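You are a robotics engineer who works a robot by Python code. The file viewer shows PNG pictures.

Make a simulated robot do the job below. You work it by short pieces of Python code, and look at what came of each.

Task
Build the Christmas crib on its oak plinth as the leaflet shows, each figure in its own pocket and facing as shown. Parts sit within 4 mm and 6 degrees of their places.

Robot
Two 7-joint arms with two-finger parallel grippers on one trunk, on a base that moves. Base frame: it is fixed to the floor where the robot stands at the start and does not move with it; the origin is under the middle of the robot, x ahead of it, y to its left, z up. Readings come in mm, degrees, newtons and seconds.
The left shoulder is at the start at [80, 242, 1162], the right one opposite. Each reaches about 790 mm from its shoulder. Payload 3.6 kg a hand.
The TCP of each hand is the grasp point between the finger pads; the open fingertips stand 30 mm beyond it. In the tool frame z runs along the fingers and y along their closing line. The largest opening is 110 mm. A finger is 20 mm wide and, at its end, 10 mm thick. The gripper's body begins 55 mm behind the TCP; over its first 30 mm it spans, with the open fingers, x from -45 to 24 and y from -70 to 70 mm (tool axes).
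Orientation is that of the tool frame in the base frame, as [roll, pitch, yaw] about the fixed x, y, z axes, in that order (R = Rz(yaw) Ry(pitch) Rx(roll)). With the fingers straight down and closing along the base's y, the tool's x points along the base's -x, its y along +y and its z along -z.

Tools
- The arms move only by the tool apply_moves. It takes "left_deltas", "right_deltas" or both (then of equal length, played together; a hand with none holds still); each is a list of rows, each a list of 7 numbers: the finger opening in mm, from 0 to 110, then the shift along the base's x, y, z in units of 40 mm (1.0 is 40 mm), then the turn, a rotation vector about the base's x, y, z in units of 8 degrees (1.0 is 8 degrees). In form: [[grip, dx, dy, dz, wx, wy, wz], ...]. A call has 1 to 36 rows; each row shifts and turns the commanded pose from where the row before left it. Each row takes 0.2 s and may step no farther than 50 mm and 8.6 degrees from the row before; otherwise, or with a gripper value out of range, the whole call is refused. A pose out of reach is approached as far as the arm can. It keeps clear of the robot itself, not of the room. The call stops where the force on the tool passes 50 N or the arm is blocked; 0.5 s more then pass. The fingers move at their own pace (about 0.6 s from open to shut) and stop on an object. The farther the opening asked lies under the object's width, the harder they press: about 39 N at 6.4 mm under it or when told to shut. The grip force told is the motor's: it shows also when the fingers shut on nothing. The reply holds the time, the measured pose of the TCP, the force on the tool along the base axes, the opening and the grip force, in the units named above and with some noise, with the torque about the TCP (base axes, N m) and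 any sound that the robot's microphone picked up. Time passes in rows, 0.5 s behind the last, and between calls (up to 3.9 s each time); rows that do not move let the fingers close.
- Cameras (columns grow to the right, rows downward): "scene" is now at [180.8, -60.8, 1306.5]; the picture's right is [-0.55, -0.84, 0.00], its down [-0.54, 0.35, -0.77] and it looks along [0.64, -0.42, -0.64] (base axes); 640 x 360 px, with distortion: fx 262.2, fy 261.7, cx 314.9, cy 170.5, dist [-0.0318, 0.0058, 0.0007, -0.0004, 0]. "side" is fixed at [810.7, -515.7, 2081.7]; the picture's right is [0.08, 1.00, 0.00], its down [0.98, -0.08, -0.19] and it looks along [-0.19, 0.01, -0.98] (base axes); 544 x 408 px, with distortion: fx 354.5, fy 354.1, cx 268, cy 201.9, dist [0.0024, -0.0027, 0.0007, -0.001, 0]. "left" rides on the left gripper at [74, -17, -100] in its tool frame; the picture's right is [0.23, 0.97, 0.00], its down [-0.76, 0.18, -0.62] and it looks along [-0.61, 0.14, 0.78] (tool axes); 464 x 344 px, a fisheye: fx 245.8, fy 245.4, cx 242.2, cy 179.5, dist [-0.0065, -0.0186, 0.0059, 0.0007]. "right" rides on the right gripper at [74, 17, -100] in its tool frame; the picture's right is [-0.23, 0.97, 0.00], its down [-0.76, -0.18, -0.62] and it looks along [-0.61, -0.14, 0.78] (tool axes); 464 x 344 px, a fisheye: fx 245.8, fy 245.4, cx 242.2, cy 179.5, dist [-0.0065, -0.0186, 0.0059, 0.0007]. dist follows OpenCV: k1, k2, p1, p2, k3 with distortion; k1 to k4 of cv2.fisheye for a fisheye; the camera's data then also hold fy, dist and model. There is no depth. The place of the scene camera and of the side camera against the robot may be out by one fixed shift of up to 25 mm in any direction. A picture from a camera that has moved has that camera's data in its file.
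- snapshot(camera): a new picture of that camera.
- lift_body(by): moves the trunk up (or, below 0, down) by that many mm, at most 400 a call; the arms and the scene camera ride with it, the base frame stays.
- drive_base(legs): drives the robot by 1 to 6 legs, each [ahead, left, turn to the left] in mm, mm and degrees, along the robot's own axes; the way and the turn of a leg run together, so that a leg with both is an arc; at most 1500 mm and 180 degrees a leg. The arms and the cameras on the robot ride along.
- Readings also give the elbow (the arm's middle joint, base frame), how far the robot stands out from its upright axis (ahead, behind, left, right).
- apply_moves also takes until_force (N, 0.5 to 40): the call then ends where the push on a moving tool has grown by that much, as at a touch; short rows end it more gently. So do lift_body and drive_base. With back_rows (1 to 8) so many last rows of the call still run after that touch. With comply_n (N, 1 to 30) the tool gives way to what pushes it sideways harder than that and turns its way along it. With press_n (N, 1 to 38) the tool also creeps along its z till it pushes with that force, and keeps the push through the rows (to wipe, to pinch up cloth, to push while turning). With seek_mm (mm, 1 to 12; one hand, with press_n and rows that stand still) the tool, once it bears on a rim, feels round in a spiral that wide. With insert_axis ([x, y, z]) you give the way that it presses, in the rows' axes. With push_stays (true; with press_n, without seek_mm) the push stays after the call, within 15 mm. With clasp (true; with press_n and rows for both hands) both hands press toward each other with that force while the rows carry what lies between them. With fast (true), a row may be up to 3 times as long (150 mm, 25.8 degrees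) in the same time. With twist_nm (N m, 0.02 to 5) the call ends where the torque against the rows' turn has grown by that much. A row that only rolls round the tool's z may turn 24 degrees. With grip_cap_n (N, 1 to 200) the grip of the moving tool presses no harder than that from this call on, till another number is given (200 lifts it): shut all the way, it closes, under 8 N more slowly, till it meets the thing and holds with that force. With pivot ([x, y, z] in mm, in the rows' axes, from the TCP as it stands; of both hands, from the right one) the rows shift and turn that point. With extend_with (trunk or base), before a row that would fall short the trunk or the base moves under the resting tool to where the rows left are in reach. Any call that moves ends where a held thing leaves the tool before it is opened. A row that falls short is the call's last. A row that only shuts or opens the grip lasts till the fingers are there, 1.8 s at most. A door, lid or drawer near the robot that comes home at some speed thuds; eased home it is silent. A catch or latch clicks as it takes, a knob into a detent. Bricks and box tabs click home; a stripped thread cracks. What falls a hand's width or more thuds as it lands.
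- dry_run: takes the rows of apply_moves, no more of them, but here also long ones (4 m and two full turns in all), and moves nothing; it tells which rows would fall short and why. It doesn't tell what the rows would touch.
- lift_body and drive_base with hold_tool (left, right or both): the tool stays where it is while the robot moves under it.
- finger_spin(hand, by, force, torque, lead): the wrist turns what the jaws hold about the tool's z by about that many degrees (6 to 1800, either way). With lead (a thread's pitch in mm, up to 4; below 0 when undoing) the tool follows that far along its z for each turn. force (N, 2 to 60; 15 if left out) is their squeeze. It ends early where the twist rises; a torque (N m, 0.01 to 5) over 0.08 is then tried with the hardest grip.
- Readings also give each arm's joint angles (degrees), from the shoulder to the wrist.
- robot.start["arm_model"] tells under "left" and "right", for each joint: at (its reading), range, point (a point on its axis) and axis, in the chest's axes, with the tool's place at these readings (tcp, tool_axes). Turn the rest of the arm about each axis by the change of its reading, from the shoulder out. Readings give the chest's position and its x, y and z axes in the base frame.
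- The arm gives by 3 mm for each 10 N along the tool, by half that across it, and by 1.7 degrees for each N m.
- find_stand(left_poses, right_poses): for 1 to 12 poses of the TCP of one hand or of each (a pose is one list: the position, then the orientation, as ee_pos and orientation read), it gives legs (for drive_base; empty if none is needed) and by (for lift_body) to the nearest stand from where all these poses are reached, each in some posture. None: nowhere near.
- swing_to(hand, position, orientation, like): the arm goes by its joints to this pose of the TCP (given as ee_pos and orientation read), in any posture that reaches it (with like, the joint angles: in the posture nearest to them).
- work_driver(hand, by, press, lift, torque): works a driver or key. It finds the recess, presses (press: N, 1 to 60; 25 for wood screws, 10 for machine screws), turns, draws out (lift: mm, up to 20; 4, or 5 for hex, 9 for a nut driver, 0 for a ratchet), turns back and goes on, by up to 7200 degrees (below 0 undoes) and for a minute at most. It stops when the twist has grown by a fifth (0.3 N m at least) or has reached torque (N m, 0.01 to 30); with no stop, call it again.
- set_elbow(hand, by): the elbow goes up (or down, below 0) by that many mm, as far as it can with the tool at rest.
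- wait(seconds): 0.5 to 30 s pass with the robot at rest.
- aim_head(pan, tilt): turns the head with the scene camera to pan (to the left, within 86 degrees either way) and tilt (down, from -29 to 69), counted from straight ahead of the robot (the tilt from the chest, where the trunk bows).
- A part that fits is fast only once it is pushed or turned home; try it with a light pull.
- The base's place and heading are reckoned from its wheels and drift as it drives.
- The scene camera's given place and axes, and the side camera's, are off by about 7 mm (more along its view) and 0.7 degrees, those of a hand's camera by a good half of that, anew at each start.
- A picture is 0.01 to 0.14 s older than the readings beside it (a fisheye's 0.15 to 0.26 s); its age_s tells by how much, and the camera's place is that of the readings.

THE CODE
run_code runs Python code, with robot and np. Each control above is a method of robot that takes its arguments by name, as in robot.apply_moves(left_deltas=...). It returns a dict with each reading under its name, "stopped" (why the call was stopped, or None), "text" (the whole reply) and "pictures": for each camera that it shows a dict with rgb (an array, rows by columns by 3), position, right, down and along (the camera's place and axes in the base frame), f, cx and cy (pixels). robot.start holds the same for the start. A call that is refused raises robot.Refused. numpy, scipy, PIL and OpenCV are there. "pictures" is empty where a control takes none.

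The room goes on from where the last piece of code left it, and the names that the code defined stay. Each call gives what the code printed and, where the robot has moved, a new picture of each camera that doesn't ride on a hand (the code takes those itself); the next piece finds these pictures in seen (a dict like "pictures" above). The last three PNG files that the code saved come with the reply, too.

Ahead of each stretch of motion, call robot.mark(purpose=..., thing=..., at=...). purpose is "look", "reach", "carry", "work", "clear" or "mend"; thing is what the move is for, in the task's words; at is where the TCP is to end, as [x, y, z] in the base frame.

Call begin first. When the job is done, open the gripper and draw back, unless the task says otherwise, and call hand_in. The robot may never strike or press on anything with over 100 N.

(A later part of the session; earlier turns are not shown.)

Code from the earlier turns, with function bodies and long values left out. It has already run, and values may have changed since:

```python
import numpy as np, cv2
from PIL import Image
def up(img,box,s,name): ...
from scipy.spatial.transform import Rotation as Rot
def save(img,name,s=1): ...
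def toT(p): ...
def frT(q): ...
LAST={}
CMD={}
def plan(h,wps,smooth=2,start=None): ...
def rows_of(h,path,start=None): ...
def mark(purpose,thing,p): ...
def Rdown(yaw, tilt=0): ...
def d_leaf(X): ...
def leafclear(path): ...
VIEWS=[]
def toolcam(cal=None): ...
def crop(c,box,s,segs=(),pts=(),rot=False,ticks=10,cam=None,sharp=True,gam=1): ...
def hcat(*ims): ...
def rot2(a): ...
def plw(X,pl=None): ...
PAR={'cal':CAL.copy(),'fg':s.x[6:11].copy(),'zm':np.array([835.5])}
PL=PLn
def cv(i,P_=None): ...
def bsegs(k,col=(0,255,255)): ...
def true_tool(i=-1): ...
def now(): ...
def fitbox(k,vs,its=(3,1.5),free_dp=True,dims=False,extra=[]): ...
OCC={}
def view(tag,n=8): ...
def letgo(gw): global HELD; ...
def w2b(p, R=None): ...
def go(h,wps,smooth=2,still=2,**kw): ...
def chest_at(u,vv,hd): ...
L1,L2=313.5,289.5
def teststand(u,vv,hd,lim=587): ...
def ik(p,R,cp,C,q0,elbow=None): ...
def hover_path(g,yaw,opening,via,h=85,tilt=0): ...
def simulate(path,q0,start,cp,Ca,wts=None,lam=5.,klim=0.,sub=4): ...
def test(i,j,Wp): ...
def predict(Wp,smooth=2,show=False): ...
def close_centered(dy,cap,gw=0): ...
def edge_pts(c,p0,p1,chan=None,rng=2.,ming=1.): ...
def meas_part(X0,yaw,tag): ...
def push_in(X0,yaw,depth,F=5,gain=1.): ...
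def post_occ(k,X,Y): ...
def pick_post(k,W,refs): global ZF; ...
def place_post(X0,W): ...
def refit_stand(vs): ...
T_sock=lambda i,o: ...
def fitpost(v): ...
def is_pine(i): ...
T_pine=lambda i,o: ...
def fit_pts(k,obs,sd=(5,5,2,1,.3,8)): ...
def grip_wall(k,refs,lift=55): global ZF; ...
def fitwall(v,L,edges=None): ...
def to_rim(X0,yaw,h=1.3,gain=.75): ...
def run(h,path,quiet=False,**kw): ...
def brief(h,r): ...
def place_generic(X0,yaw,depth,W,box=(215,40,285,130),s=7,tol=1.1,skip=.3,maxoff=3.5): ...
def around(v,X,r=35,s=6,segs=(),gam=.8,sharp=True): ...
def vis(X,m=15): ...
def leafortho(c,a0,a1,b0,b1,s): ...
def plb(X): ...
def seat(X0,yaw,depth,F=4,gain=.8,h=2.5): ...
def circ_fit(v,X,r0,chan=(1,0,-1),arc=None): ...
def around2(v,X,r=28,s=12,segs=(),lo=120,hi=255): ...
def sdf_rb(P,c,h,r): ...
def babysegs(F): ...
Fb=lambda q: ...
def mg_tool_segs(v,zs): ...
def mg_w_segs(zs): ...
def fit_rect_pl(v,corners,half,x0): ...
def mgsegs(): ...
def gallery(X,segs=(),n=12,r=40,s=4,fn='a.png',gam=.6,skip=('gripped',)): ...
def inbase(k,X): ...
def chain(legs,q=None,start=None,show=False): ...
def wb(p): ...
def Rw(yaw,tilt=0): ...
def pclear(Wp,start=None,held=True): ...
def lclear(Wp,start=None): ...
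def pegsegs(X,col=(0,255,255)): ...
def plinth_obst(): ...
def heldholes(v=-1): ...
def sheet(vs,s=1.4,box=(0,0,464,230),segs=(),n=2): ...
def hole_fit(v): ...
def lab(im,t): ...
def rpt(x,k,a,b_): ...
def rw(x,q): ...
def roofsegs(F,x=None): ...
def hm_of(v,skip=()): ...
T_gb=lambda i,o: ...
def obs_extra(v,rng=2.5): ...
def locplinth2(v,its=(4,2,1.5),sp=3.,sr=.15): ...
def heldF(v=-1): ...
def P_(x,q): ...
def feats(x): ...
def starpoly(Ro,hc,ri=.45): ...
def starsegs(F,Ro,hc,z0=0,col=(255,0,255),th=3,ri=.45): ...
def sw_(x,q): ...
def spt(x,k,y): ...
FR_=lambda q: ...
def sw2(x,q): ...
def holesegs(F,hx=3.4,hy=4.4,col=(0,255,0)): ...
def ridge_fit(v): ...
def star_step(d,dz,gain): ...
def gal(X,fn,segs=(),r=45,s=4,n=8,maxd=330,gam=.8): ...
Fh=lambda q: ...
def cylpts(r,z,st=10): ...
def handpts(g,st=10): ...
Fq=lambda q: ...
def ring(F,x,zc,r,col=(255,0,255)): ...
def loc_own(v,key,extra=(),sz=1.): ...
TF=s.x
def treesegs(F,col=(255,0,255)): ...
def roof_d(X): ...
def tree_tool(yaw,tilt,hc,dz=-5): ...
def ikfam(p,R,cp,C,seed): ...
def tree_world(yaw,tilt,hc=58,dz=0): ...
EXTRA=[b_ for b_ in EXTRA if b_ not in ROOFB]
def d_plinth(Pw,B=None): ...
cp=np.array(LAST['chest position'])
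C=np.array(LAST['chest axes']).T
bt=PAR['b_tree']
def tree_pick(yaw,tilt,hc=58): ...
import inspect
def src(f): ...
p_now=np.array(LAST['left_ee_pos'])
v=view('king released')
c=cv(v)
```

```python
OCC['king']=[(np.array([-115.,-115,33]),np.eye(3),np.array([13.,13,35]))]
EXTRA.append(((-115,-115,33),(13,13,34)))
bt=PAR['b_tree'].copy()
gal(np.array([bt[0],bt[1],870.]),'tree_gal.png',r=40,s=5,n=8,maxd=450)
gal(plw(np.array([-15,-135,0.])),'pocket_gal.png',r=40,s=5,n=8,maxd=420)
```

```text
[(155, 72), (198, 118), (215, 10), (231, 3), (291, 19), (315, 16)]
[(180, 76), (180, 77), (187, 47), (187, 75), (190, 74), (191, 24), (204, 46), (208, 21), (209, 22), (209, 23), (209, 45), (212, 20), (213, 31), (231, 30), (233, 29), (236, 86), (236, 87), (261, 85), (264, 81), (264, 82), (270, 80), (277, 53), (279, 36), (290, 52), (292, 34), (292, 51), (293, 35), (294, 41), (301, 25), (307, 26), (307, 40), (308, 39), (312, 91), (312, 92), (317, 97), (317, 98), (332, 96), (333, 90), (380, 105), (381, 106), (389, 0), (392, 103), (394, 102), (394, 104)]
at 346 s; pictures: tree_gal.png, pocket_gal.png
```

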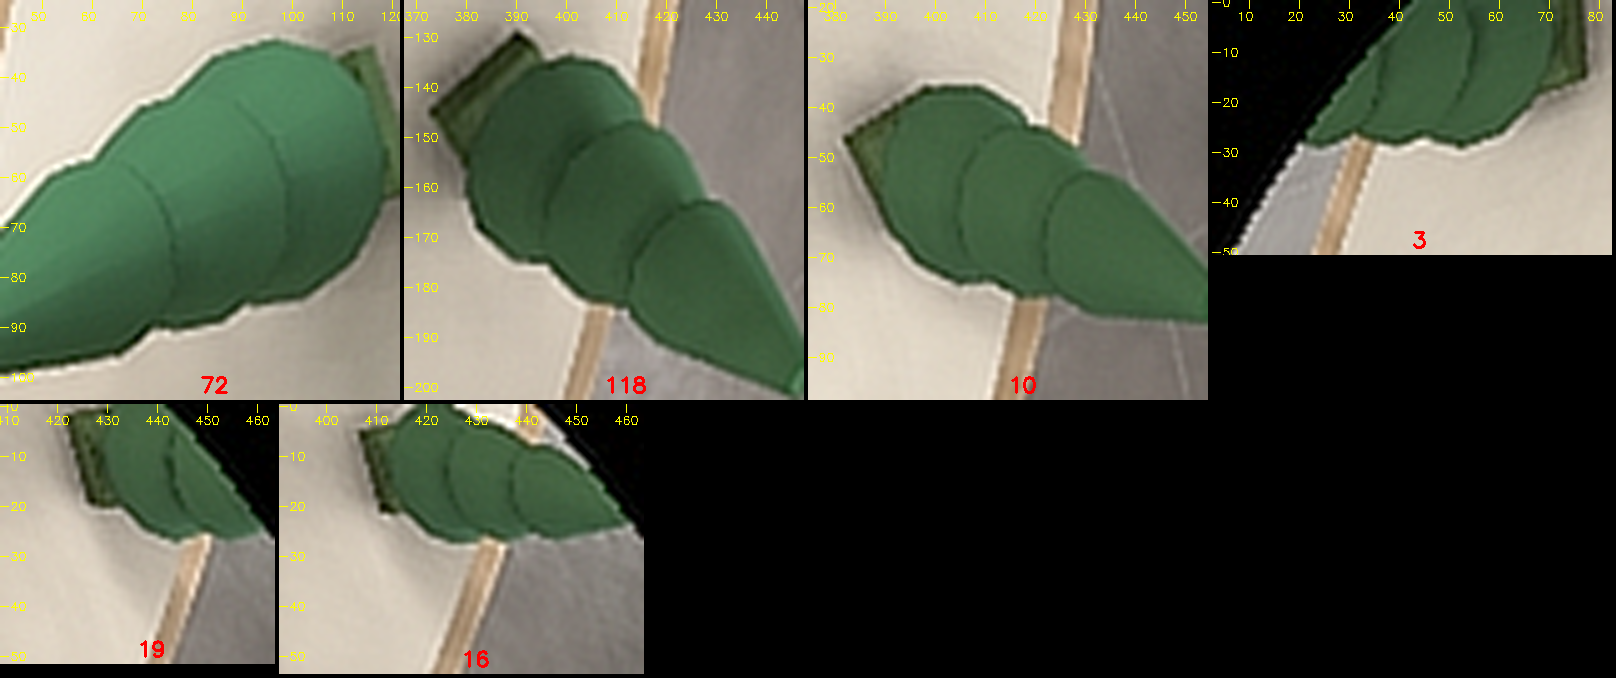

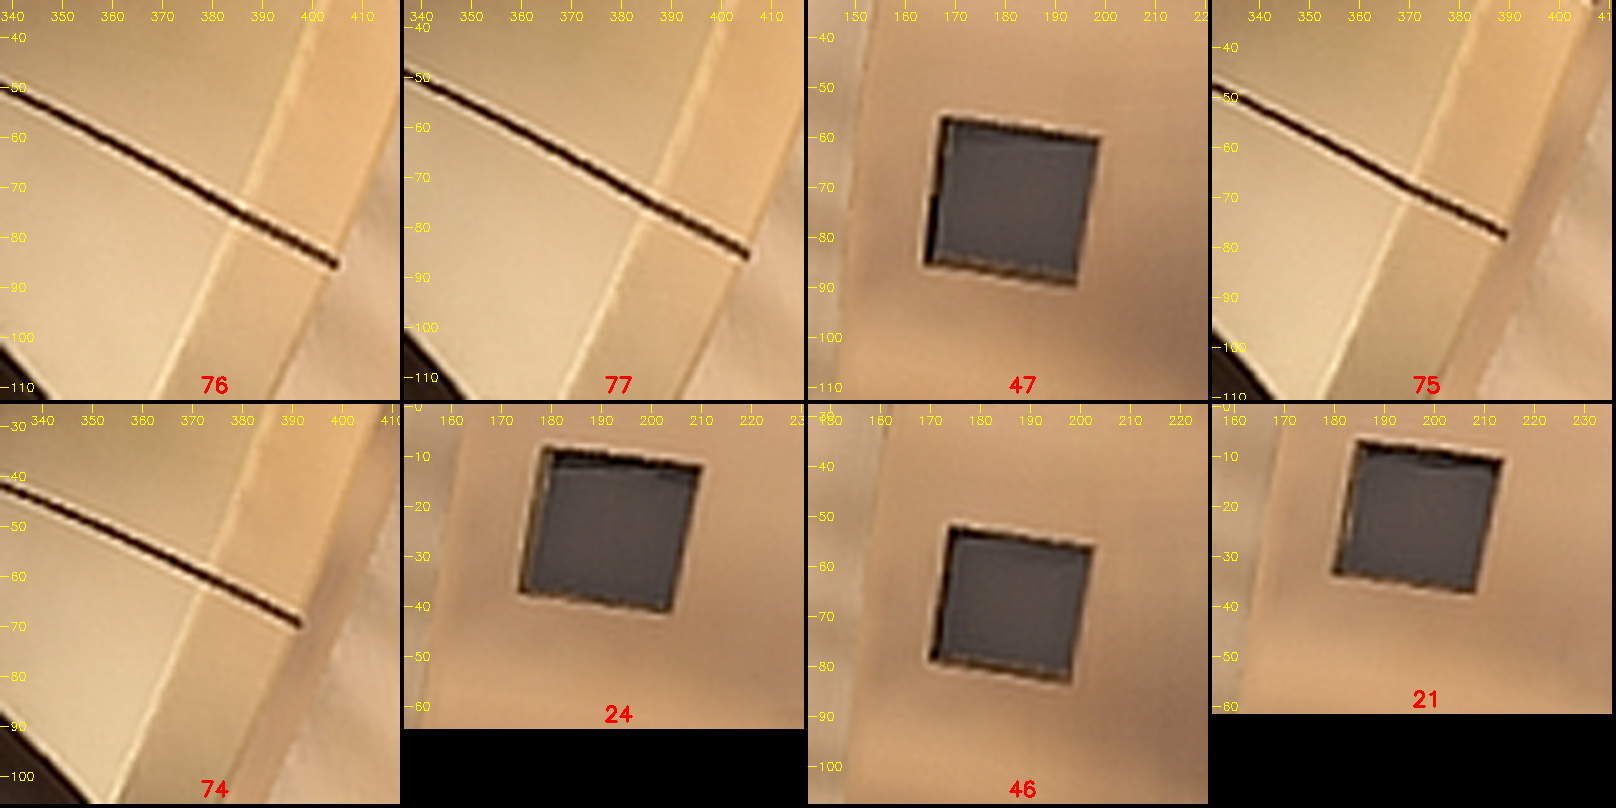

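```python
print(L1,L2, CMD['left'][0])
def toTree(yaw,tilt,g=40):
    tp,tR=tree_pick(yaw,tilt)
    p0,R0,_=CMD['left']
    return [dict(p=p0+[-1,0,35],v=16,g=32),dict(p=p0+[-4,3,66],v=28),
            dict(p=plb((-125,-55,165)),R=Rw(-184.3,-4),v=40),
            dict(p=plb((-115,140,175)),R=Rw(-180,0),v=46),
            dict(p=[690,-600,1020],R=Rw(-155,2),v=48,g=g),
            dict(p=[690,-400,1010],R=Rw(-105,8),v=48),
            dict(p=tp+[5,-40,85],R=Rw(yaw-10,tilt-2),v=42),
            dict(p=tp+[0,0,55],R=tR,v=25),
            dict(p=tp+[0,0,28],R=tR,v=16)],tp,tR
W,tp,tR=toTree(-43,19)
print(tp)
o=predict(W,show=True); pclear(W,held=False)
d=robot.dry_run(left_deltas=rows_of('left',plan('left',W,2))[:36]); print(d['text'][:600])
```

```text
313.5 289.5 [ 617.6  -985.32  904.9 ]
[ 593.11 -119.75  915.3 ]
[-62. 136.  47.  86. 119. -76. -56.] [ 610. -723. 1223.] 0.0 118
[-60. 136.  47.  86. 120. -77. -56.] [ 610. -721. 1229.] 0.0 120
[-58. 135.  47.  87. 121. -79. -56.] [ 610. -717. 1238.] 0.0 123
[-55. 134.  47.  89. 124. -82. -55.] [ 611. -708. 1249.] 0.0 130
[-50. 131.  46.  93. 126. -86. -54.] [ 618. -685. 1259.] 0.0 143
[-45. 125.  45.  99. 129. -89. -54.] [ 628. -649. 1263.] 0.0 156
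[-39. 117.  43. 106. 130. -94. -52.] [ 637. -605. 1256.] 0.0 163
[ -32.  107.   40.  112.  130. -100.  -49.] [ 643. -558. 1235.] 0.0 165
[ -24.   96.   38.  117.  132. -112.  -44.] [ 643. -512. 1196.] 0.0 165
[ -20.   83.   42.  121.  139. -131.  -36.] [ 633. -476. 1139.] 0.0 174
[ -26.   74.   54.  123.  148. -147.  -26.] [ 615. -447. 1102.] 0.0 195
[ -34.   67.   66.  123.  153. -155.  -20.] [ 596. -418. 1088.] 0.0 224
[ -41.   62.   75.  121.  156. -159.  -18.] [ 576. -392. 1083.] 0.0 259
[ -46.   57.   81.  119.  157. -161.  -16.] [ 557. -371. 1080.] 0.0 271
[ -49.   53.   86.  118.  157. -161.  -14.] [ 537. -353. 1077.] 0.0 271
[ -51.   48.   90.  117.  157. -161.  -12.] [ 517. -337. 1074.] 0.0 271
[ -53.   44.   93.  115.  157. -161.  -11.] [ 498. -325. 1072.] 0.0 271
[ -54.   41.   95.  113.  156. -161.  -10.] [ 480. -315. 1070.] 0.0 271
[ -54.   38.   97.  110.  155. -161.   -9.] [ 464. -308. 1069.] 0.0 271
[ -55.   35.  100.  106.  155. -161.   -7.] [ 449. -302. 1067.] 0.0 271
[ -55.   31.  102.  104.  154. -161.   -7.] [ 430. -296. 1064.] 0.0 271
[ -55.   27.  105.  101.  153. -161.   -6.] [ 409. -292. 1060.] 0.0 271
[ -55.   24.  109.   98.  152. -161.   -6.] [ 391. -289. 1057.] 0.0 271
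[ -55.   22.  112.   94.  150. -161.   -6.] [ 377. -288. 1054.] 0.0 271
[ -55.   20.  115.   89.  149. -162.   -6.] [ 368. -287. 1053.] 0.0 271
[ -55.   20.  119.   82.  146. -162.   -6.] [ 364. -286. 1054.] 0.0 271
[ -54.   20.  123.   76.  141. -162.   -7.] [ 366. -287. 1054.] 0.0 271
[ -52.   22.  128.   69.  134. -162.   -9.] [ 375. -290. 1049.] 0.0 271
[ -49.   24.  133.   65.  126. -162.  -12.] [ 389. -295. 1040.] 0.0 271
[ -46.   26.  138.   62.  118. -162.  -15.] [ 400. -302. 1031.] 0.0 271
[ -44.   27.  139.   62.  114. -162.  -17.] [ 406. -307. 1024.] 0.0 271
[ -43.   28.  140.   62.  113. -162.  -18.] [ 408. -309. 1021.] 0.0 271
  predict: arm-leaflet 118 hand-leaflet 67 lowest elbow 1021 miss 0.0 end q [ -43.   28.  140.   62.  113. -162.  -18.] [ 408. -309. 1021.]
  clearance hand [3, 3, 3, 16, 40, 35, 38, 37, 47, 45, 47, 73, 101, 128, 156, 184, 214, 244, 276, 309, 343, 379, 411, 442, 474, 506, 534, 554, 565, 569, 567, 567]
every row is in reach
at 346 s; pictures: scene, side
```

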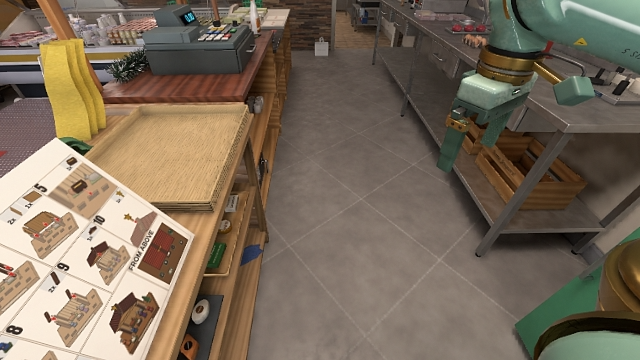

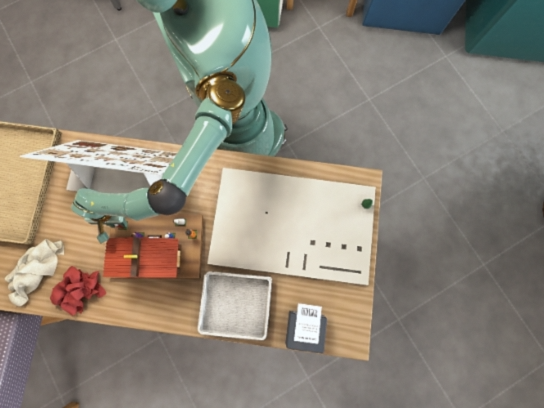

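```python
for i in (117,118,119,120,121,122): print(i,VIEWS[i]['tag'],VIEWS[i]['q'],np.round(VIEWS[i]['tcp'][0]))
cpN=np.array(LAST['chest position']); CaN=np.array(LAST['chest axes']); print(cpN,CaN, LAST['robot x, y, heading'])
print(toT(LAST['robot x, y, heading'][:2]), frT([-277,-770])-frT([-277,-588]))
def chain2(legs,q,start,cp,show=False):
    st=start; t=np.linspace(0,1,15)[:,None]
    for nm,Wp in legs:
        if isinstance(Wp,np.ndarray):
            cp=cp+Wp; st=[st[0]+Wp,st[1],st[2]]; continue
        path=plan('left',Wp,2,start=st); o=simulate(path,q,st,cp,CaN)
        cl=[d_leaf(np.vstack([S+(E-S)*t,E+(Wr-E)*t])).min() for _,(S,E,Wr),_ in o]; Q=np.array([x[0] for x in o])
        lo=min(o,key=lambda x:x[1][1][2])[1][1]
        if show:
            for x,c_,pp in zip(o,cl,path): print('    ',np.round(x[0]),np.round(x[1][1]),round(x[2],1),round(c_),np.round(pp[0]))
        print(f'{nm}: rows {len(path)} arm-leaf {min(cl):.0f} hand-leaf {leafclear(path):.0f} low elbow',np.round(lo),f'miss {max(x[2] for x in o):.1f} J7 {Q[:,6].min():.0f}..{Q[:,6].max():.0f} end',np.round(o[-1][0]),np.round(o[-1][1][1]))
        q=o[-1][0]; st=path[-1]
    return q,st,cp
def treelegs(off=18,tilt=19,dv=-182):
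    yaw=-61+off; W,tp,tR=toTree(yaw,tilt); sh_=np.r_[frT([-277,-588+dv])-frT([-277,-588]),0]
    wp,wR=w2b(*tree_world(90+off,tilt)); yw=PL[3]+90+off-360
    A=[dict(p=tp,v=14)]
    B=[dict(p=tp+[0,0,25],v=14,g=0),dict(p=tp+[15,-35,75],R=Rw(yaw-10,tilt-3),v=35),dict(p=[690,-400,1020],R=Rw(-115,6),v=45)]
    C_=[dict(p=plb((-115,140,185)),R=Rw(-180,0),v=45),dict(p=plb((-120,-60,185)),R=Rw(-225,6),v=42),dict(p=plb((-90,-150,180)),R=Rw(-245,14),v=35),dict(p=wp+rot2(PL[3])@[0,-10,75],R=wR,v=30),dict(p=wp+[0,0,15],v=20)]
    return [('to',W),('down',A),('lift',B),('step',sh_),('carry',C_)]
LG=treelegs()
_=chain2(LG,LAST['left_joint angles'],CMD['left'],cpN,show=True)
```

```text
-0.92 -0.16]
 [ 0.93  0.36  0.  ]
 [ 0.06 -0.15  0.99]] [85.5, -593.0, -69.3]
[-276.78 -588.68] [ -36.6  -178.28]
     [-62. 136.  47.  86. 119. -76. -56.] [ 610. -723. 1223.] 0.0 118 [ 617. -985.  909.]
     [-60. 136.  47.  86. 120. -77. -56.] [ 610. -721. 1229.] 0.0 120 [ 617. -985.  920.]
     [-58. 135.  47.  87. 121. -79. -56.] [ 610. -717. 1238.] 0.0 123 [ 616. -985.  938.]
     [-55. 134.  47.  89. 124. -82. -55.] [ 611. -708. 1249.] 0.0 130 [ 615. -981.  959.]
     [-50. 131.  46.  93. 126. -86. -54.] [ 618. -685. 1259.] 0.0 143 [ 613. -962.  983.]
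     [-45. 125.  45.  99. 129. -89. -54.] [ 628. -649. 1263.] 0.0 156 [ 614. -930. 1002.]
     [-39. 117.  43. 106. 130. -94. -52.] [ 637. -605. 1256.] 0.0 163 [ 617. -890. 1012.]
     [ -32.  107.   40.  112.  130. -100.  -49.] [ 643. -558. 1235.] 0.0 165 [ 622. -846. 1014.]
     [ -24.   96.   38.  117.  132. -112.  -44.] [ 643. -512. 1196.] 0.0 165 [ 628. -802. 1017.]
     [ -20.   83.   42.  121.  139. -131.  -36.] [ 633. -476. 1139.] 0.0 174 [ 634. -758. 1019.]
     [ -26.   74.   54.  123.  148. -147.  -26.] [ 615. -447. 1102.] 0.0 195 [ 644. -716. 1020.]
     [ -34.   67.   66.  123.  153. -155.  -20.] [ 596. -418. 1088.] 0.0 224 [ 659. -675. 1020.]
     [ -41.   62.   75.  121.  156. -159.  -18.] [ 576. -392. 1083.] 0.0 259 [ 676. -635. 1020.]
     [ -46.   57.   81.  119.  157. -161.  -16.] [ 557. -371. 1080.] 0.0 271 [ 687. -597. 1019.]
     [ -49.   53.   86.  118.  157. -161.  -14.] [ 537. -353. 1077.] 0.0 271 [ 690. -565. 1018.]
     [ -51.   48.   90.  117.  157. -161.  -12.] [ 517. -337. 1074.] 0.0 271 [ 690. -534. 1017.]
     [ -53.   44.   93.  115.  157. -161.  -11.] [ 498. -325. 1072.] 0.0 271 [ 690. -503. 1015.]
     [ -54.   41.   95.  113.  156. -161.  -10.] [ 480. -315. 1070.] 0.0 271 [ 690. -473. 1014.]
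     [ -54.   38.   97.  110.  155. -161.   -9.] [ 464. -308. 1069.] 0.0 271 [ 690. -442. 1012.]
     [ -55.   35.  100.  106.  155. -161.   -7.] [ 449. -302. 1067.] 0.0 271 [ 688. -411. 1011.]
     [ -55.   31.  102.  104.  154. -161.   -7.] [ 430. -296. 1064.] 0.0 271 [ 681. -377. 1009.]
     [ -55.   27.  105.  101.  153. -161.   -6.] [ 409. -292. 1060.] 0.0 271 [ 668. -342. 1008.]
     [ -55.   24.  109.   98.  152. -161.   -6.] [ 391. -289. 1057.] 0.0 271 [ 654. -307. 1006.]
     [ -55.   22.  112.   94.  150. -161.   -6.] [ 377. -288. 1054.] 0.0 271 [ 641. -272. 1005.]
     [ -55.   20.  115.   89.  149. -162.   -6.] [ 368. -287. 1053.] 0.0 271 [ 627. -236. 1003.]
     [ -55.   20.  119.   82.  146. -162.   -6.] [ 364. -286. 1054.] 0.0 271 [ 614. -201. 1002.]
     [ -54.   20.  123.   76.  141. -162.   -7.] [ 366. -287. 1054.] 0.0 271 [ 603. -169.  998.]
     [ -52.   22.  128.   69.  134. -162.   -9.] [ 375. -290. 1049.] 0.0 271 [ 596. -144.  988.]
     [ -49.   24.  133.   65.  126. -162.  -12.] [ 389. -295. 1040.] 0.0 271 [ 594. -128.  974.]
     [ -46.   26.  138.   62.  118. -162.  -15.] [ 400. -302. 1031.] 0.0 271 [ 593. -120.  959.]
     [ -44.   27.  139.   62.  114. -162.  -17.] [ 406. -307. 1024.] 0.0 271 [ 593. -120.  947.]
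     [ -43.   28.  140.   62.  113. -162.  -18.] [ 408. -309. 1021.] 0.0 271 [ 593. -120.  943.]
to: rows 32 arm-leaf 118 hand-leaf 67 low elbow [ 408. -309. 1021.] miss 0.0 J7 -56..-6 end [ -43.   28.  140.   62.  113. -162.  -18.] [ 408. -309. 1021.]
     [ -42.   28.  140.   62.  112. -162.  -19.] [ 410. -311. 1019.] 0.0 271 [ 593. -120.  940.]
     [ -40.   29.  142.   61.  107. -162.  -21.] [ 416. -316. 1013.] 0.0 271 [ 593. -120.  929.]
     [ -38.   30.  144.   61.  102. -161.  -24.] [ 422. -321. 1007.] 0.0 271 [ 593. -120.  919.]
     [ -38.   30.  145.   60.  101. -160.  -26.] [ 423. -323. 1006.] 0.0 271 [ 593. -120.  915.]
down: rows 4 arm-leaf 271 hand-leaf 604 low elbow [ 423. -323. 1006.] miss 0.0 J7 -26..-19 end [ -38.   30.  145.   60.  101. -160.  -26.] [ 423. -323. 1006.]
     [ -38.   30.  144.   61.  102. -161.  -25.] [ 422. -321. 1007.] 0.0 271 [ 593. -120.  919.]
     [ -40.   29.  142.   61.  107. -162.  -21.] [ 416. -316. 1012.] 0.0 271 [ 593. -120.  929.]
     [ -44.   26.  137.   63.  116. -162.  -17.] [ 403. -307. 1022.] 0.0 271 [ 596. -126.  946.]
     [ -49.   24.  130.   68.  127. -161.  -13.] [ 387. -297. 1037.] 0.0 271 [ 602. -141.  970.]
     [ -53.   22.  123.   73.  136. -160.  -11.] [ 377. -290. 1050.] 0.0 271 [ 611. -164.  988.]
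     [ -54.   21.  119.   79.  140. -160.  -11.] [ 373. -287. 1054.] 0.0 271 [ 620. -192.  995.]
     [ -55.   21.  115.   85.  144. -159.  -11.] [ 373. -287. 1055.] 0.0 271 [ 630. -221.  998.]
     [ -56.   22.  112.   90.  146. -159.  -12.] [ 378. -286. 1058.] 0.0 271 [ 640. -251. 1002.]
     [ -56.   23.  110.   94.  149. -159.  -13.] [ 385. -286. 1062.] 0.0 271 [ 650. -281. 1006.]
     [ -57.   25.  107.   98.  150. -159.  -14.] [ 397. -287. 1066.] 0.0 271 [ 660. -311. 1009.]
     [ -58.   28.  105.  101.  152. -159.  -15.] [ 412. -288. 1071.] 0.0 271 [ 670. -340. 1013.]
     [ -58.   32.  103.  103.  153. -159.  -16.] [ 429. -292. 1077.] 0.0 271 [ 680. -370. 1016.]
     [ -59.   34.  102.  105.  154. -159.  -16.] [ 444. -295. 1082.] 0.0 271 [ 687. -392. 1019.]
     [ -59.   35.  101.  105.  154. -160.  -17.] [ 449. -297. 1083.] 0.0 271 [ 690. -400. 1020.]
lift: rows 14 arm-leaf 271 hand-leaf 384 low elbow [ 422. -321. 1007.] miss 0.0 J7 -25..-11 end [ -59.   35.  101.  105.  154. -160.  -17.] [ 449. -297. 1083.]
     [ -59.   36.  101.  106.  155. -160.  -17.] [ 414. -476. 1083.] 0.0 202 [ 653. -583. 1020.]
     [ -58.   37.  100.  108.  156. -161.  -19.] [ 419. -478. 1083.] 0.0 201 [ 651. -596. 1021.]
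     [ -58.   38.   99.  111.  157. -162.  -22.] [ 426. -481. 1083.] 0.0 199 [ 649. -615. 1022.]
     [ -58.   39.   98.  113.  158. -162.  -25.] [ 433. -484. 1083.] 0.0 197 [ 647. -633. 1024.]
     [ -57.   41.   97.  115.  159. -162.  -29.] [ 442. -488. 1084.] 0.0 195 [ 645. -651. 1025.]
     [ -57.   43.   96.  117.  159. -162.  -33.] [ 451. -493. 1085.] 0.0 192 [ 643. -669. 1026.]
     [ -56.   45.   95.  119.  159. -162.  -36.] [ 462. -499. 1086.] 0.0 189 [ 641. -687. 1027.]
     [ -56.   47.   94.  121.  160. -162.  -40.] [ 472. -506. 1087.] 0.0 185 [ 639. -705. 1029.]
     [ -55.   50.   92.  122.  160. -162.  -43.] [ 485. -514. 1088.] 0.0 174 [ 637. -725. 1030.]
     [ -53.   54.   89.  123.  161. -162.  -46.] [ 503. -528. 1091.] 0.0 161 [ 635. -752. 1030.]
     [ -50.   59.   84.  123.  161. -161.  -48.] [ 526. -549. 1095.] 0.0 148 [ 631. -785. 1030.]
     [ -45.   65.   78.  122.  161. -160.  -51.] [ 547. -574. 1099.] 0.0 137 [ 628. -819. 1030.]
     [ -38.   71.   69.  120.  159. -157.  -56.] [ 567. -601. 1106.] 0.0 130 [ 625. -853. 1030.]
     [ -30.   77.   58.  117.  155. -151.  -65.] [ 584. -629. 1119.] 0.0 117 [ 621. -887. 1030.]
     [ -23.   84.   46.  113.  149. -140.  -78.] [ 598. -655. 1147.] 0.0 111 [ 620. -921. 1030.]
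     [ -25.   95.   41.  107.  145. -126.  -95.] [ 606. -687. 1191.] 0.0 115 [ 624. -954. 1029.]
     [ -33.  106.   42.   98.  146. -119. -109.] [ 608. -730. 1226.] 0.0 122 [ 632. -987. 1027.]
     [ -40.  113.   44.   89.  149. -117. -120.] [ 606. -770. 1241.] 0.0 125 [  645. -1013.  1024.]
     [ -46.  117.   45.   81.  150. -117. -130.] [ 603. -796. 1241.] 0.0 124 [  667. -1025.  1017.]
     [ -51.  120.   46.   72.  150. -119. -139.] [ 602. -815. 1235.] 0.0 120 [  694. -1027.  1007.]
     [ -55.  122.   48.   65.  149. -119. -146.] [ 600. -829. 1227.] 0.0 115 [  712. -1028.   995.]
     [ -58.  122.   48.   64.  147. -116. -149.] [ 601. -833. 1218.] 0.0 110 [  718. -1026.   977.]
     [ -61.  122.   49.   64.  145. -113. -150.] [ 602. -832. 1210.] 0.0 105 [  718. -1023.   958.]
     [ -62.  121.   49.   64.  143. -111. -151.] [ 603. -832. 1204.] 0.0 102 [  718. -1020.   944.]
     [ -63.  121.   49.   64.  143. -110. -152.] [ 604. -832. 1202.] 0.0 100 [  718. -1020.   939.]
carry: rows 25 arm-leaf 100 hand-leaf 76 low elbow [ 426. -481. 1083.] miss 0.0 J7 -152..-17 end [ -63.  121.   49.   64.  143. -110. -152.] [ 604. -832. 1202.]
at 346 s; pictures: none, as the robot has not moved
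```

```python
W,tp,tR=toTree(-43,19,g=38)
tp,tR=tree_pick(-43,19,57)
W[-1]['p']=tp+[0,0,30]
mark('reach','tree',tp)
r=go('left',W,still=2)
vT=view('above tree')
c=cv(vT)
Ft=lambda q: np.array([TF[0],TF[1],836.5])+np.array(q,float)
save(crop(c,(100,0,380,250),4,treesegs(Ft)+bsegs('tree') if False else treesegs(Ft)),'t0.png')
```

```text
t=352.9 stop=None p=[ 590.1 -118.5  942.5] err=[-3.01  1.25 -1.8 ] rerr=[-0.07  0.06 -0.09] F=[-0.42, -0.22, 0.1] tq=[0.01, -0.01, 0.02] w=37.7 gf=0.1
   q [-51.8, 20.6, 124.6, 61.3, 115.7, -140.0, -29.1] elb [370.8, -291.5, 1046.8]
view 124 above tree
at 353 s; pictures: scene, side, t0.png
```

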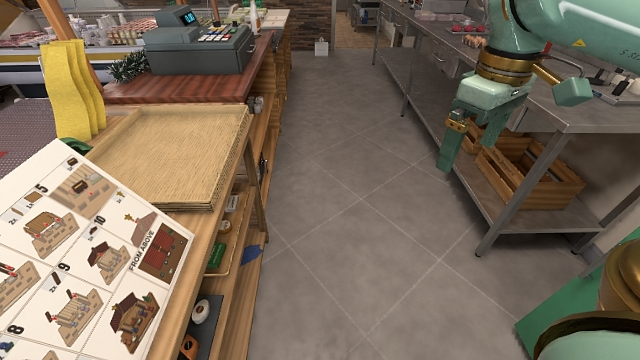

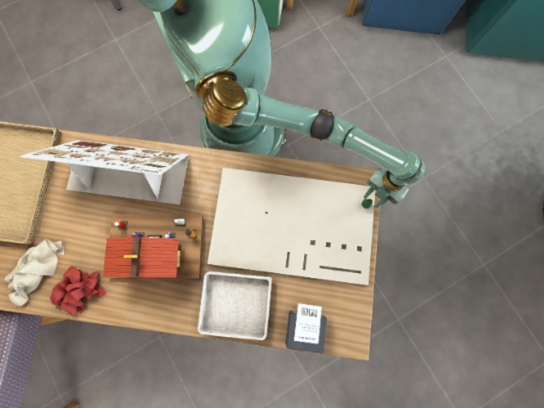

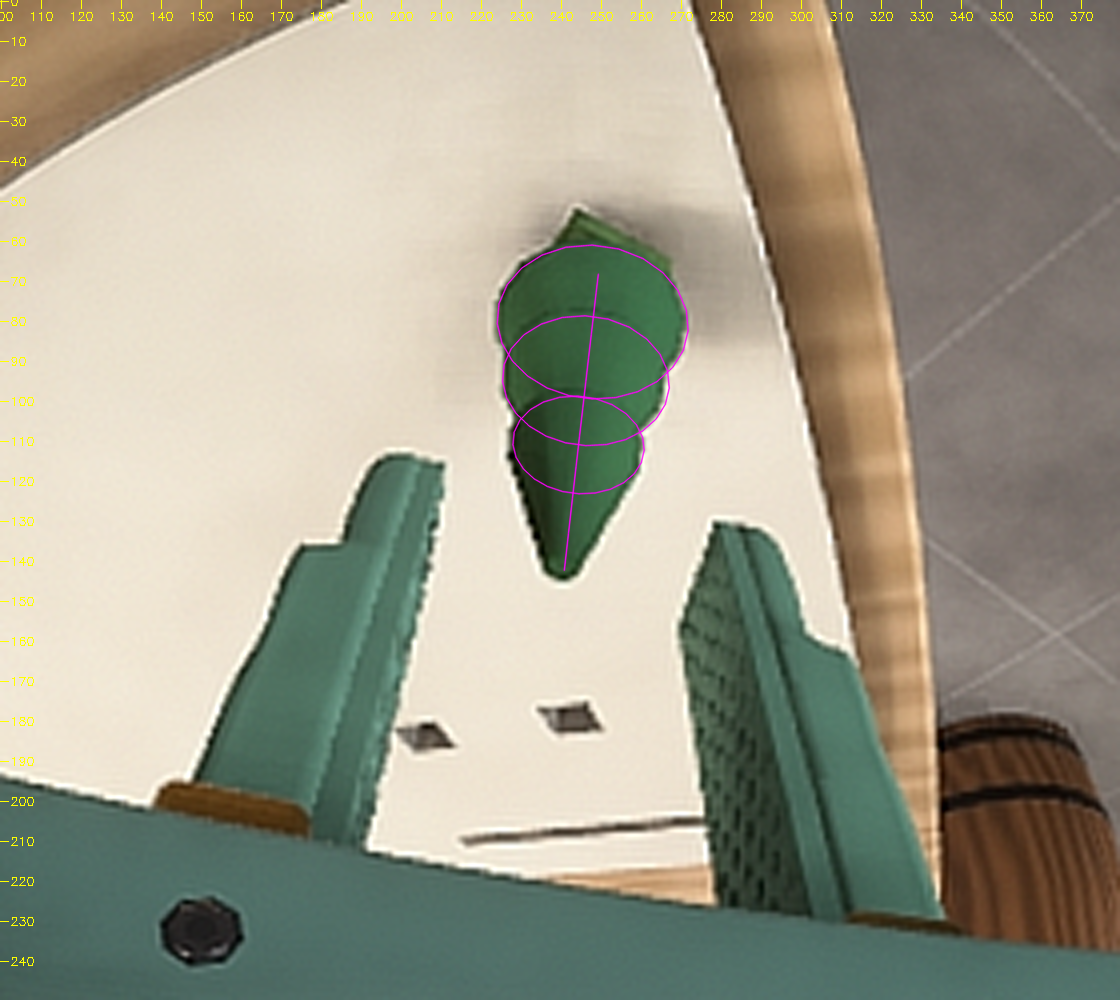

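```python
r=go('left',[dict(p=tp+[0,0,0.5],v=12)],smooth=1,still=2)
vT2=view('at tree')
c=cv(vT2)
p,R=true_tool(vT2)
print('axis pt in tool',R.T@(Ft((0,0,57))-p),'rim',R.T@(Ft((0,0,54.8))-p))
save(crop(c,(150,20,330,220),5,treesegs(Ft)),'t0.png')
```

```text
t=354.4 stop=None p=[ 592.2 -119.4  914. ] err=[-0.91  0.35 -0.8 ] rerr=[-0.07  0.06 -0.09] F=[0.09, 0.07, 0.28] tq=[-0.01, 0.02, 0.02] w=37.7 gf=0.0
   q [-49.9, 19.9, 122.2, 59.9, 111.0, -134.1, -34.9] elb [369.9, -299.2, 1031.2]
view 125 at tree
axis pt in tool [-0.74  0.48 21.86] rim [-0.02  0.49 23.94]
at 354 s; pictures: scene, side, t0.png
```

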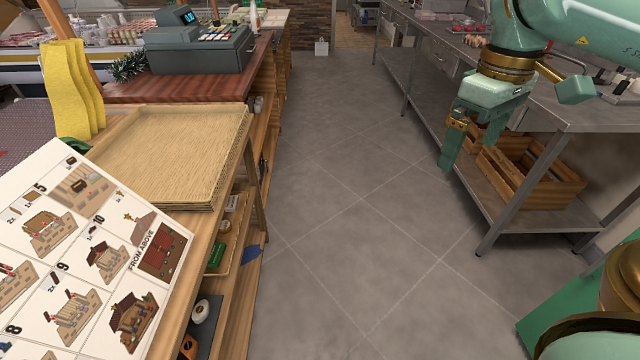

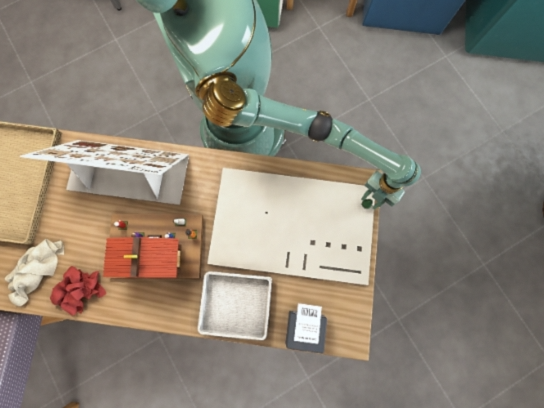

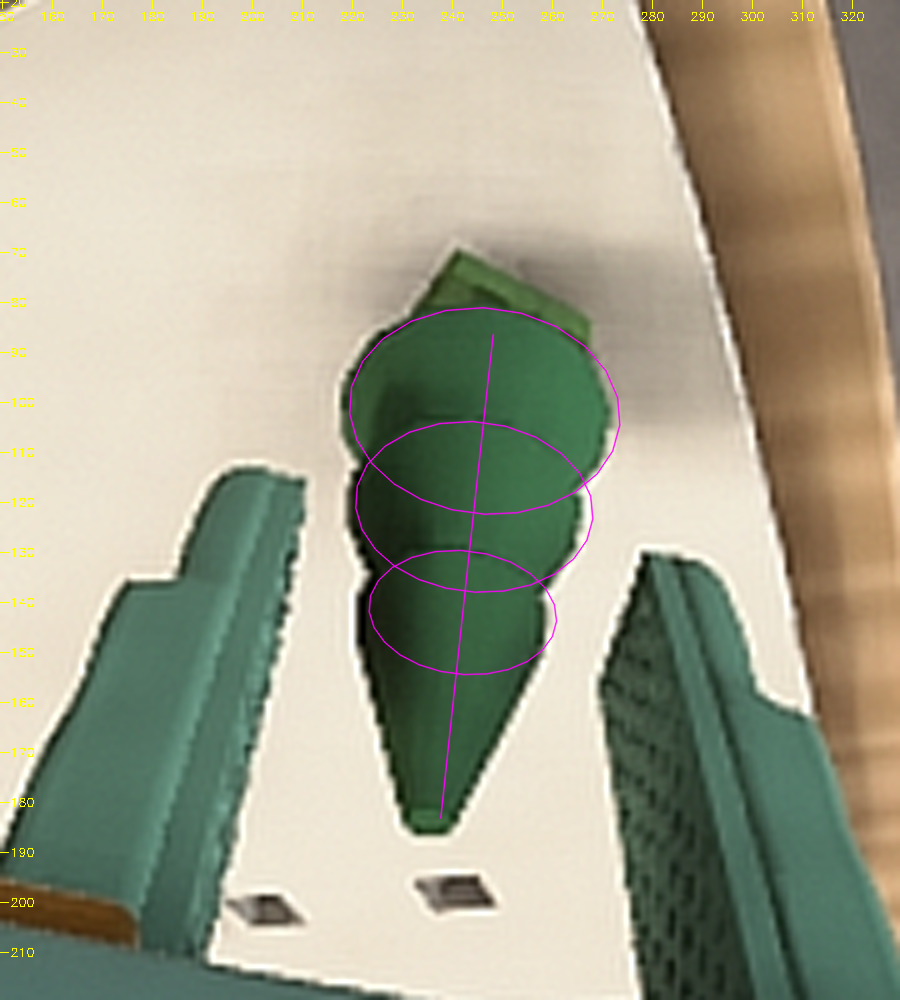

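```python
r=close_centered(0,18)
vT3=view('grip tree')
a=crop(cv(vT2),(170,40,320,210),5,treesegs(Ft)); b=crop(cv(vT3),(170,40,320,210),5,treesegs(Ft))
save(hcat(a,b),'t0.png')
```

```text
t=355.6 stop=None p=[ 592.1 -119.8  914.3] err=[-1.01 -0.05 -0.5 ] rerr=[-0.07  0.06  0.21] F=[-0.05, 0.02, 0.1] tq=[0.03, -0.01, 0.01] w=21.0 gf=10.7
   q [-49.8, 19.8, 122.1, 60.3, 111.0, -133.9, -34.4] elb [368.1, -299.4, 1033.6]
view 126 grip tree
at 356 s; pictures: scene, side, t0.png
```

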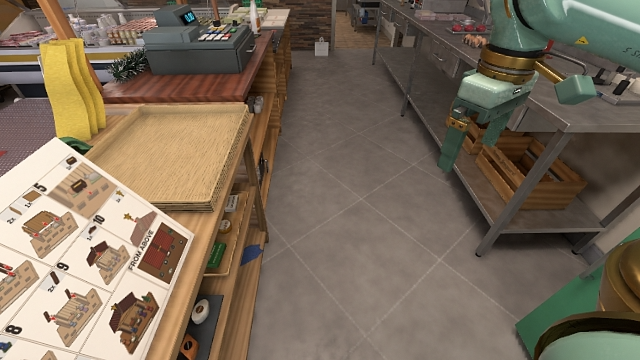

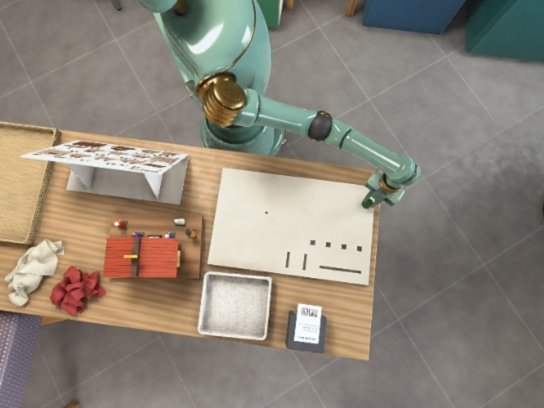

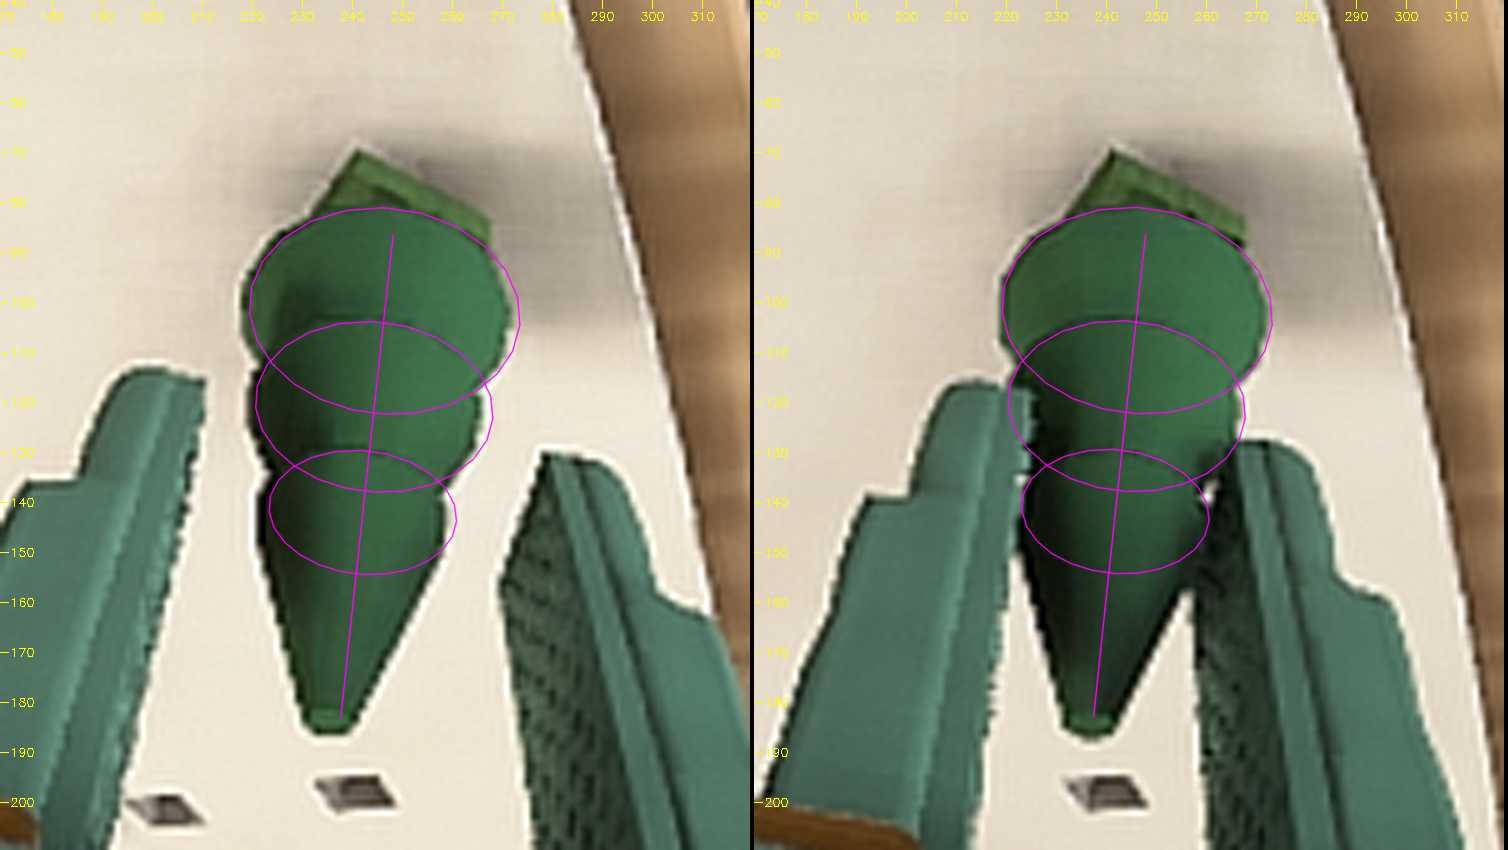

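```python
mark('carry','tree',w2b(*tree_world(108,19,57,-5))[0])
r=go('left',[dict(p=tp+[0,0,28],v=12,g=0)],smooth=1,still=1)
vT4=view('tree lifted')
tcv=toolcam()
p3,R3=true_tool(vT3)
Ftool=lambda q: R3.T@(Ft(q)-p3)
a=crop(cv(vT3),(170,40,320,210),5,treesegs(Ftool),cam=tcv); b=crop(cv(vT4),(170,40,320,210),5,treesegs(Ftool),cam=tcv)
save(hcat(a,b),'t0.png')
```

```text
t=356.8 stop=None p=[ 591.6 -119.2  942.3] err=[-1.51  0.55 -0.  ] rerr=[-0.    0.14  0.31] F=[-0.3, 0.3, -0.6] tq=[0.0, 0.02, 0.02] w=20.6 gf=15.2
   q [-53.8, 19.2, 121.3, 61.5, 117.1, -135.9, -30.4] elb [367.4, -287.7, 1049.7]
view 127 tree lifted
at 357 s; pictures: scene, side, t0.png
```

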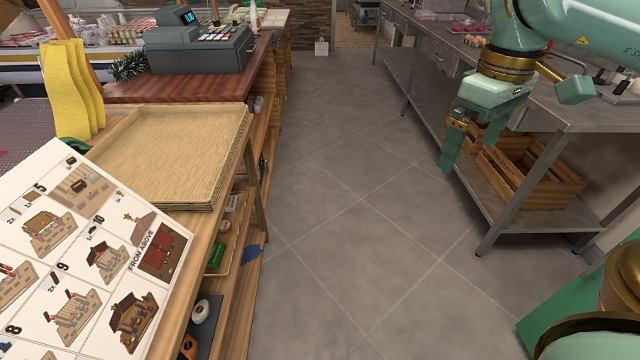

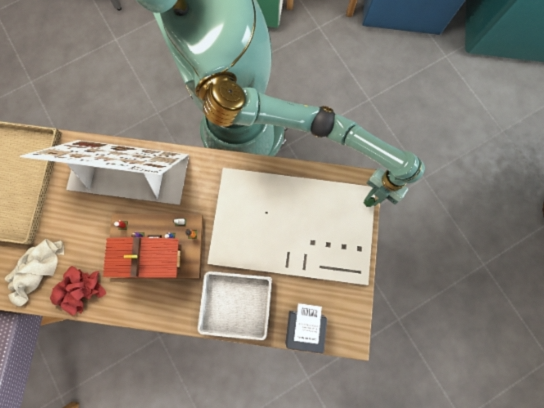

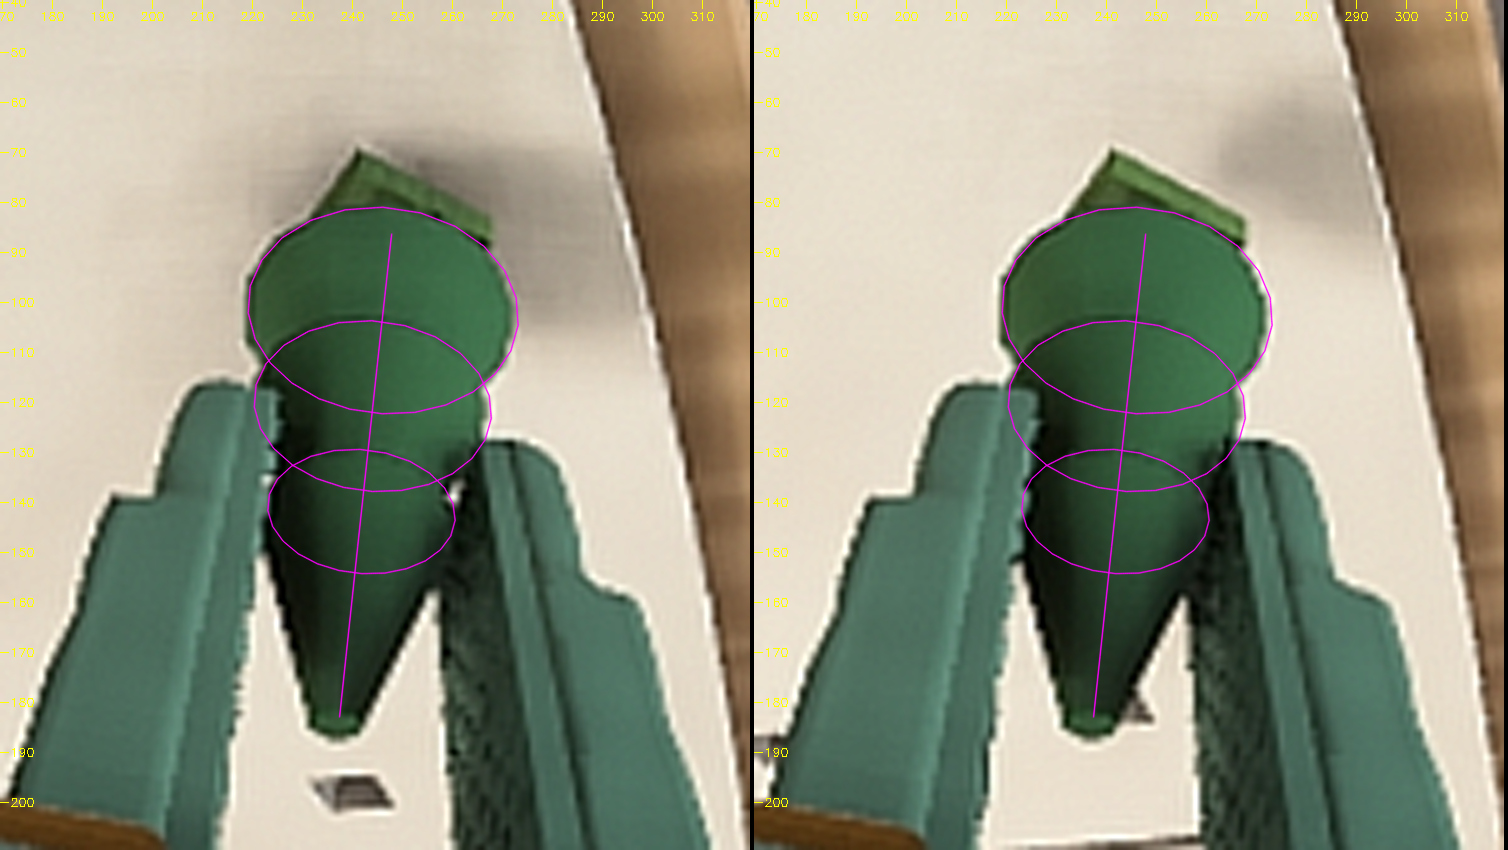

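```python
vT4b=vT4
cT=cv(vT4); 
# tree pose in the tool: start from the mapped pose
R0t=R3.T@rot2(-61.0); t0t=R3.T@(np.array([TF[0],TF[1],836.5])-p3)
def tpose(x):
    Rr=Rot.from_rotvec(np.radians(x[3:6])).as_matrix()@R0t
    return t0t+x[:3],Rr
def tbox(t,Rr,h=10.9,z1=6,col=(0,255,255)):
    Q=[t+Rr@np.array([a*h,b*h,z]) for z in(0,z1) for a,b in((-1,-1),(1,-1),(1,1),(-1,1))]
    return [(Q[i],Q[(i+1)%4],col) for i in range(4)]+[(Q[4+i],Q[4+(i+1)%4],col) for i in range(4)]+[(Q[i],Q[i+4],col) for i in range(4)]
t,Rr=tpose(np.zeros(6))
print(t,Rr)
a=crop(cT,(222,60,282,110),14,tbox(t,Rr),cam=tcv,ticks=5); b=crop(cT,(222,60,282,110),14,cam=tcv,ticks=5,gam=.7)
save(hcat(a,b),'t0.png')
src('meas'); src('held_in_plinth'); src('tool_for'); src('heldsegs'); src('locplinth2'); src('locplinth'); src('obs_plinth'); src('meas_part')
```

```text
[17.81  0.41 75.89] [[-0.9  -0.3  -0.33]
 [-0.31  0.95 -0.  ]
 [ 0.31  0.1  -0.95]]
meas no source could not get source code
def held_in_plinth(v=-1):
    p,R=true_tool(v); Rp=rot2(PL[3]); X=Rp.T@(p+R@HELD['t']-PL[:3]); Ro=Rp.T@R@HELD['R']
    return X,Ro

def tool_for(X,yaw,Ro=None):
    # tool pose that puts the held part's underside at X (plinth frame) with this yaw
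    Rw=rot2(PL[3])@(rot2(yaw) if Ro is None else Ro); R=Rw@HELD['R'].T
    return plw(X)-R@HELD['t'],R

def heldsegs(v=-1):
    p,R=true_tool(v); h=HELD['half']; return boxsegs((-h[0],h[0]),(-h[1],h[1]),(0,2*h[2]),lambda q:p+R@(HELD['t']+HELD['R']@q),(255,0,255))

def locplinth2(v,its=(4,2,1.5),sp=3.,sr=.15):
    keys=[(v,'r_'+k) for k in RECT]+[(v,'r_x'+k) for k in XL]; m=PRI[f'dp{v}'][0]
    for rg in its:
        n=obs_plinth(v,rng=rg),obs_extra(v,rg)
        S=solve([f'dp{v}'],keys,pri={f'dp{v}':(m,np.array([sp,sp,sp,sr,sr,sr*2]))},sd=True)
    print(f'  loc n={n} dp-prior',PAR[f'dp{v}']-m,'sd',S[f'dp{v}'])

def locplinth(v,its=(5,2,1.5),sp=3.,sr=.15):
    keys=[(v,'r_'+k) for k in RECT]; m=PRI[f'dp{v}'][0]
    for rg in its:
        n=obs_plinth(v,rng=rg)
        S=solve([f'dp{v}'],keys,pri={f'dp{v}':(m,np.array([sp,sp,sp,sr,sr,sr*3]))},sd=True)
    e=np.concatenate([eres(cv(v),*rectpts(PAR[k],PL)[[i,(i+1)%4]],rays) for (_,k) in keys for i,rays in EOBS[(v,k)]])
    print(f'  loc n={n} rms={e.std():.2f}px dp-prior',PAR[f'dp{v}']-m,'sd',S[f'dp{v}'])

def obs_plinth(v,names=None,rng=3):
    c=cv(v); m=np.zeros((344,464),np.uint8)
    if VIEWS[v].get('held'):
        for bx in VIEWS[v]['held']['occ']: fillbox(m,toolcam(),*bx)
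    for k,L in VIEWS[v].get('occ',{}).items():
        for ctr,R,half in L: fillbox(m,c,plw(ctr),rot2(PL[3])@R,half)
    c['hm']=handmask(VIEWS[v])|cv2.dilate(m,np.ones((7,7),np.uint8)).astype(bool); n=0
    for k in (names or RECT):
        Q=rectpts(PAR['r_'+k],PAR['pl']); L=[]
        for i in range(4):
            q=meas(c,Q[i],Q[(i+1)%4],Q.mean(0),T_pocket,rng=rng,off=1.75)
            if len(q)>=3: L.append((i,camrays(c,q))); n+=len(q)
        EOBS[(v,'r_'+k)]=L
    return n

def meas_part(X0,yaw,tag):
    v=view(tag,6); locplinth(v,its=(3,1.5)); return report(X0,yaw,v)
at 357 s; pictures: t0.png
```

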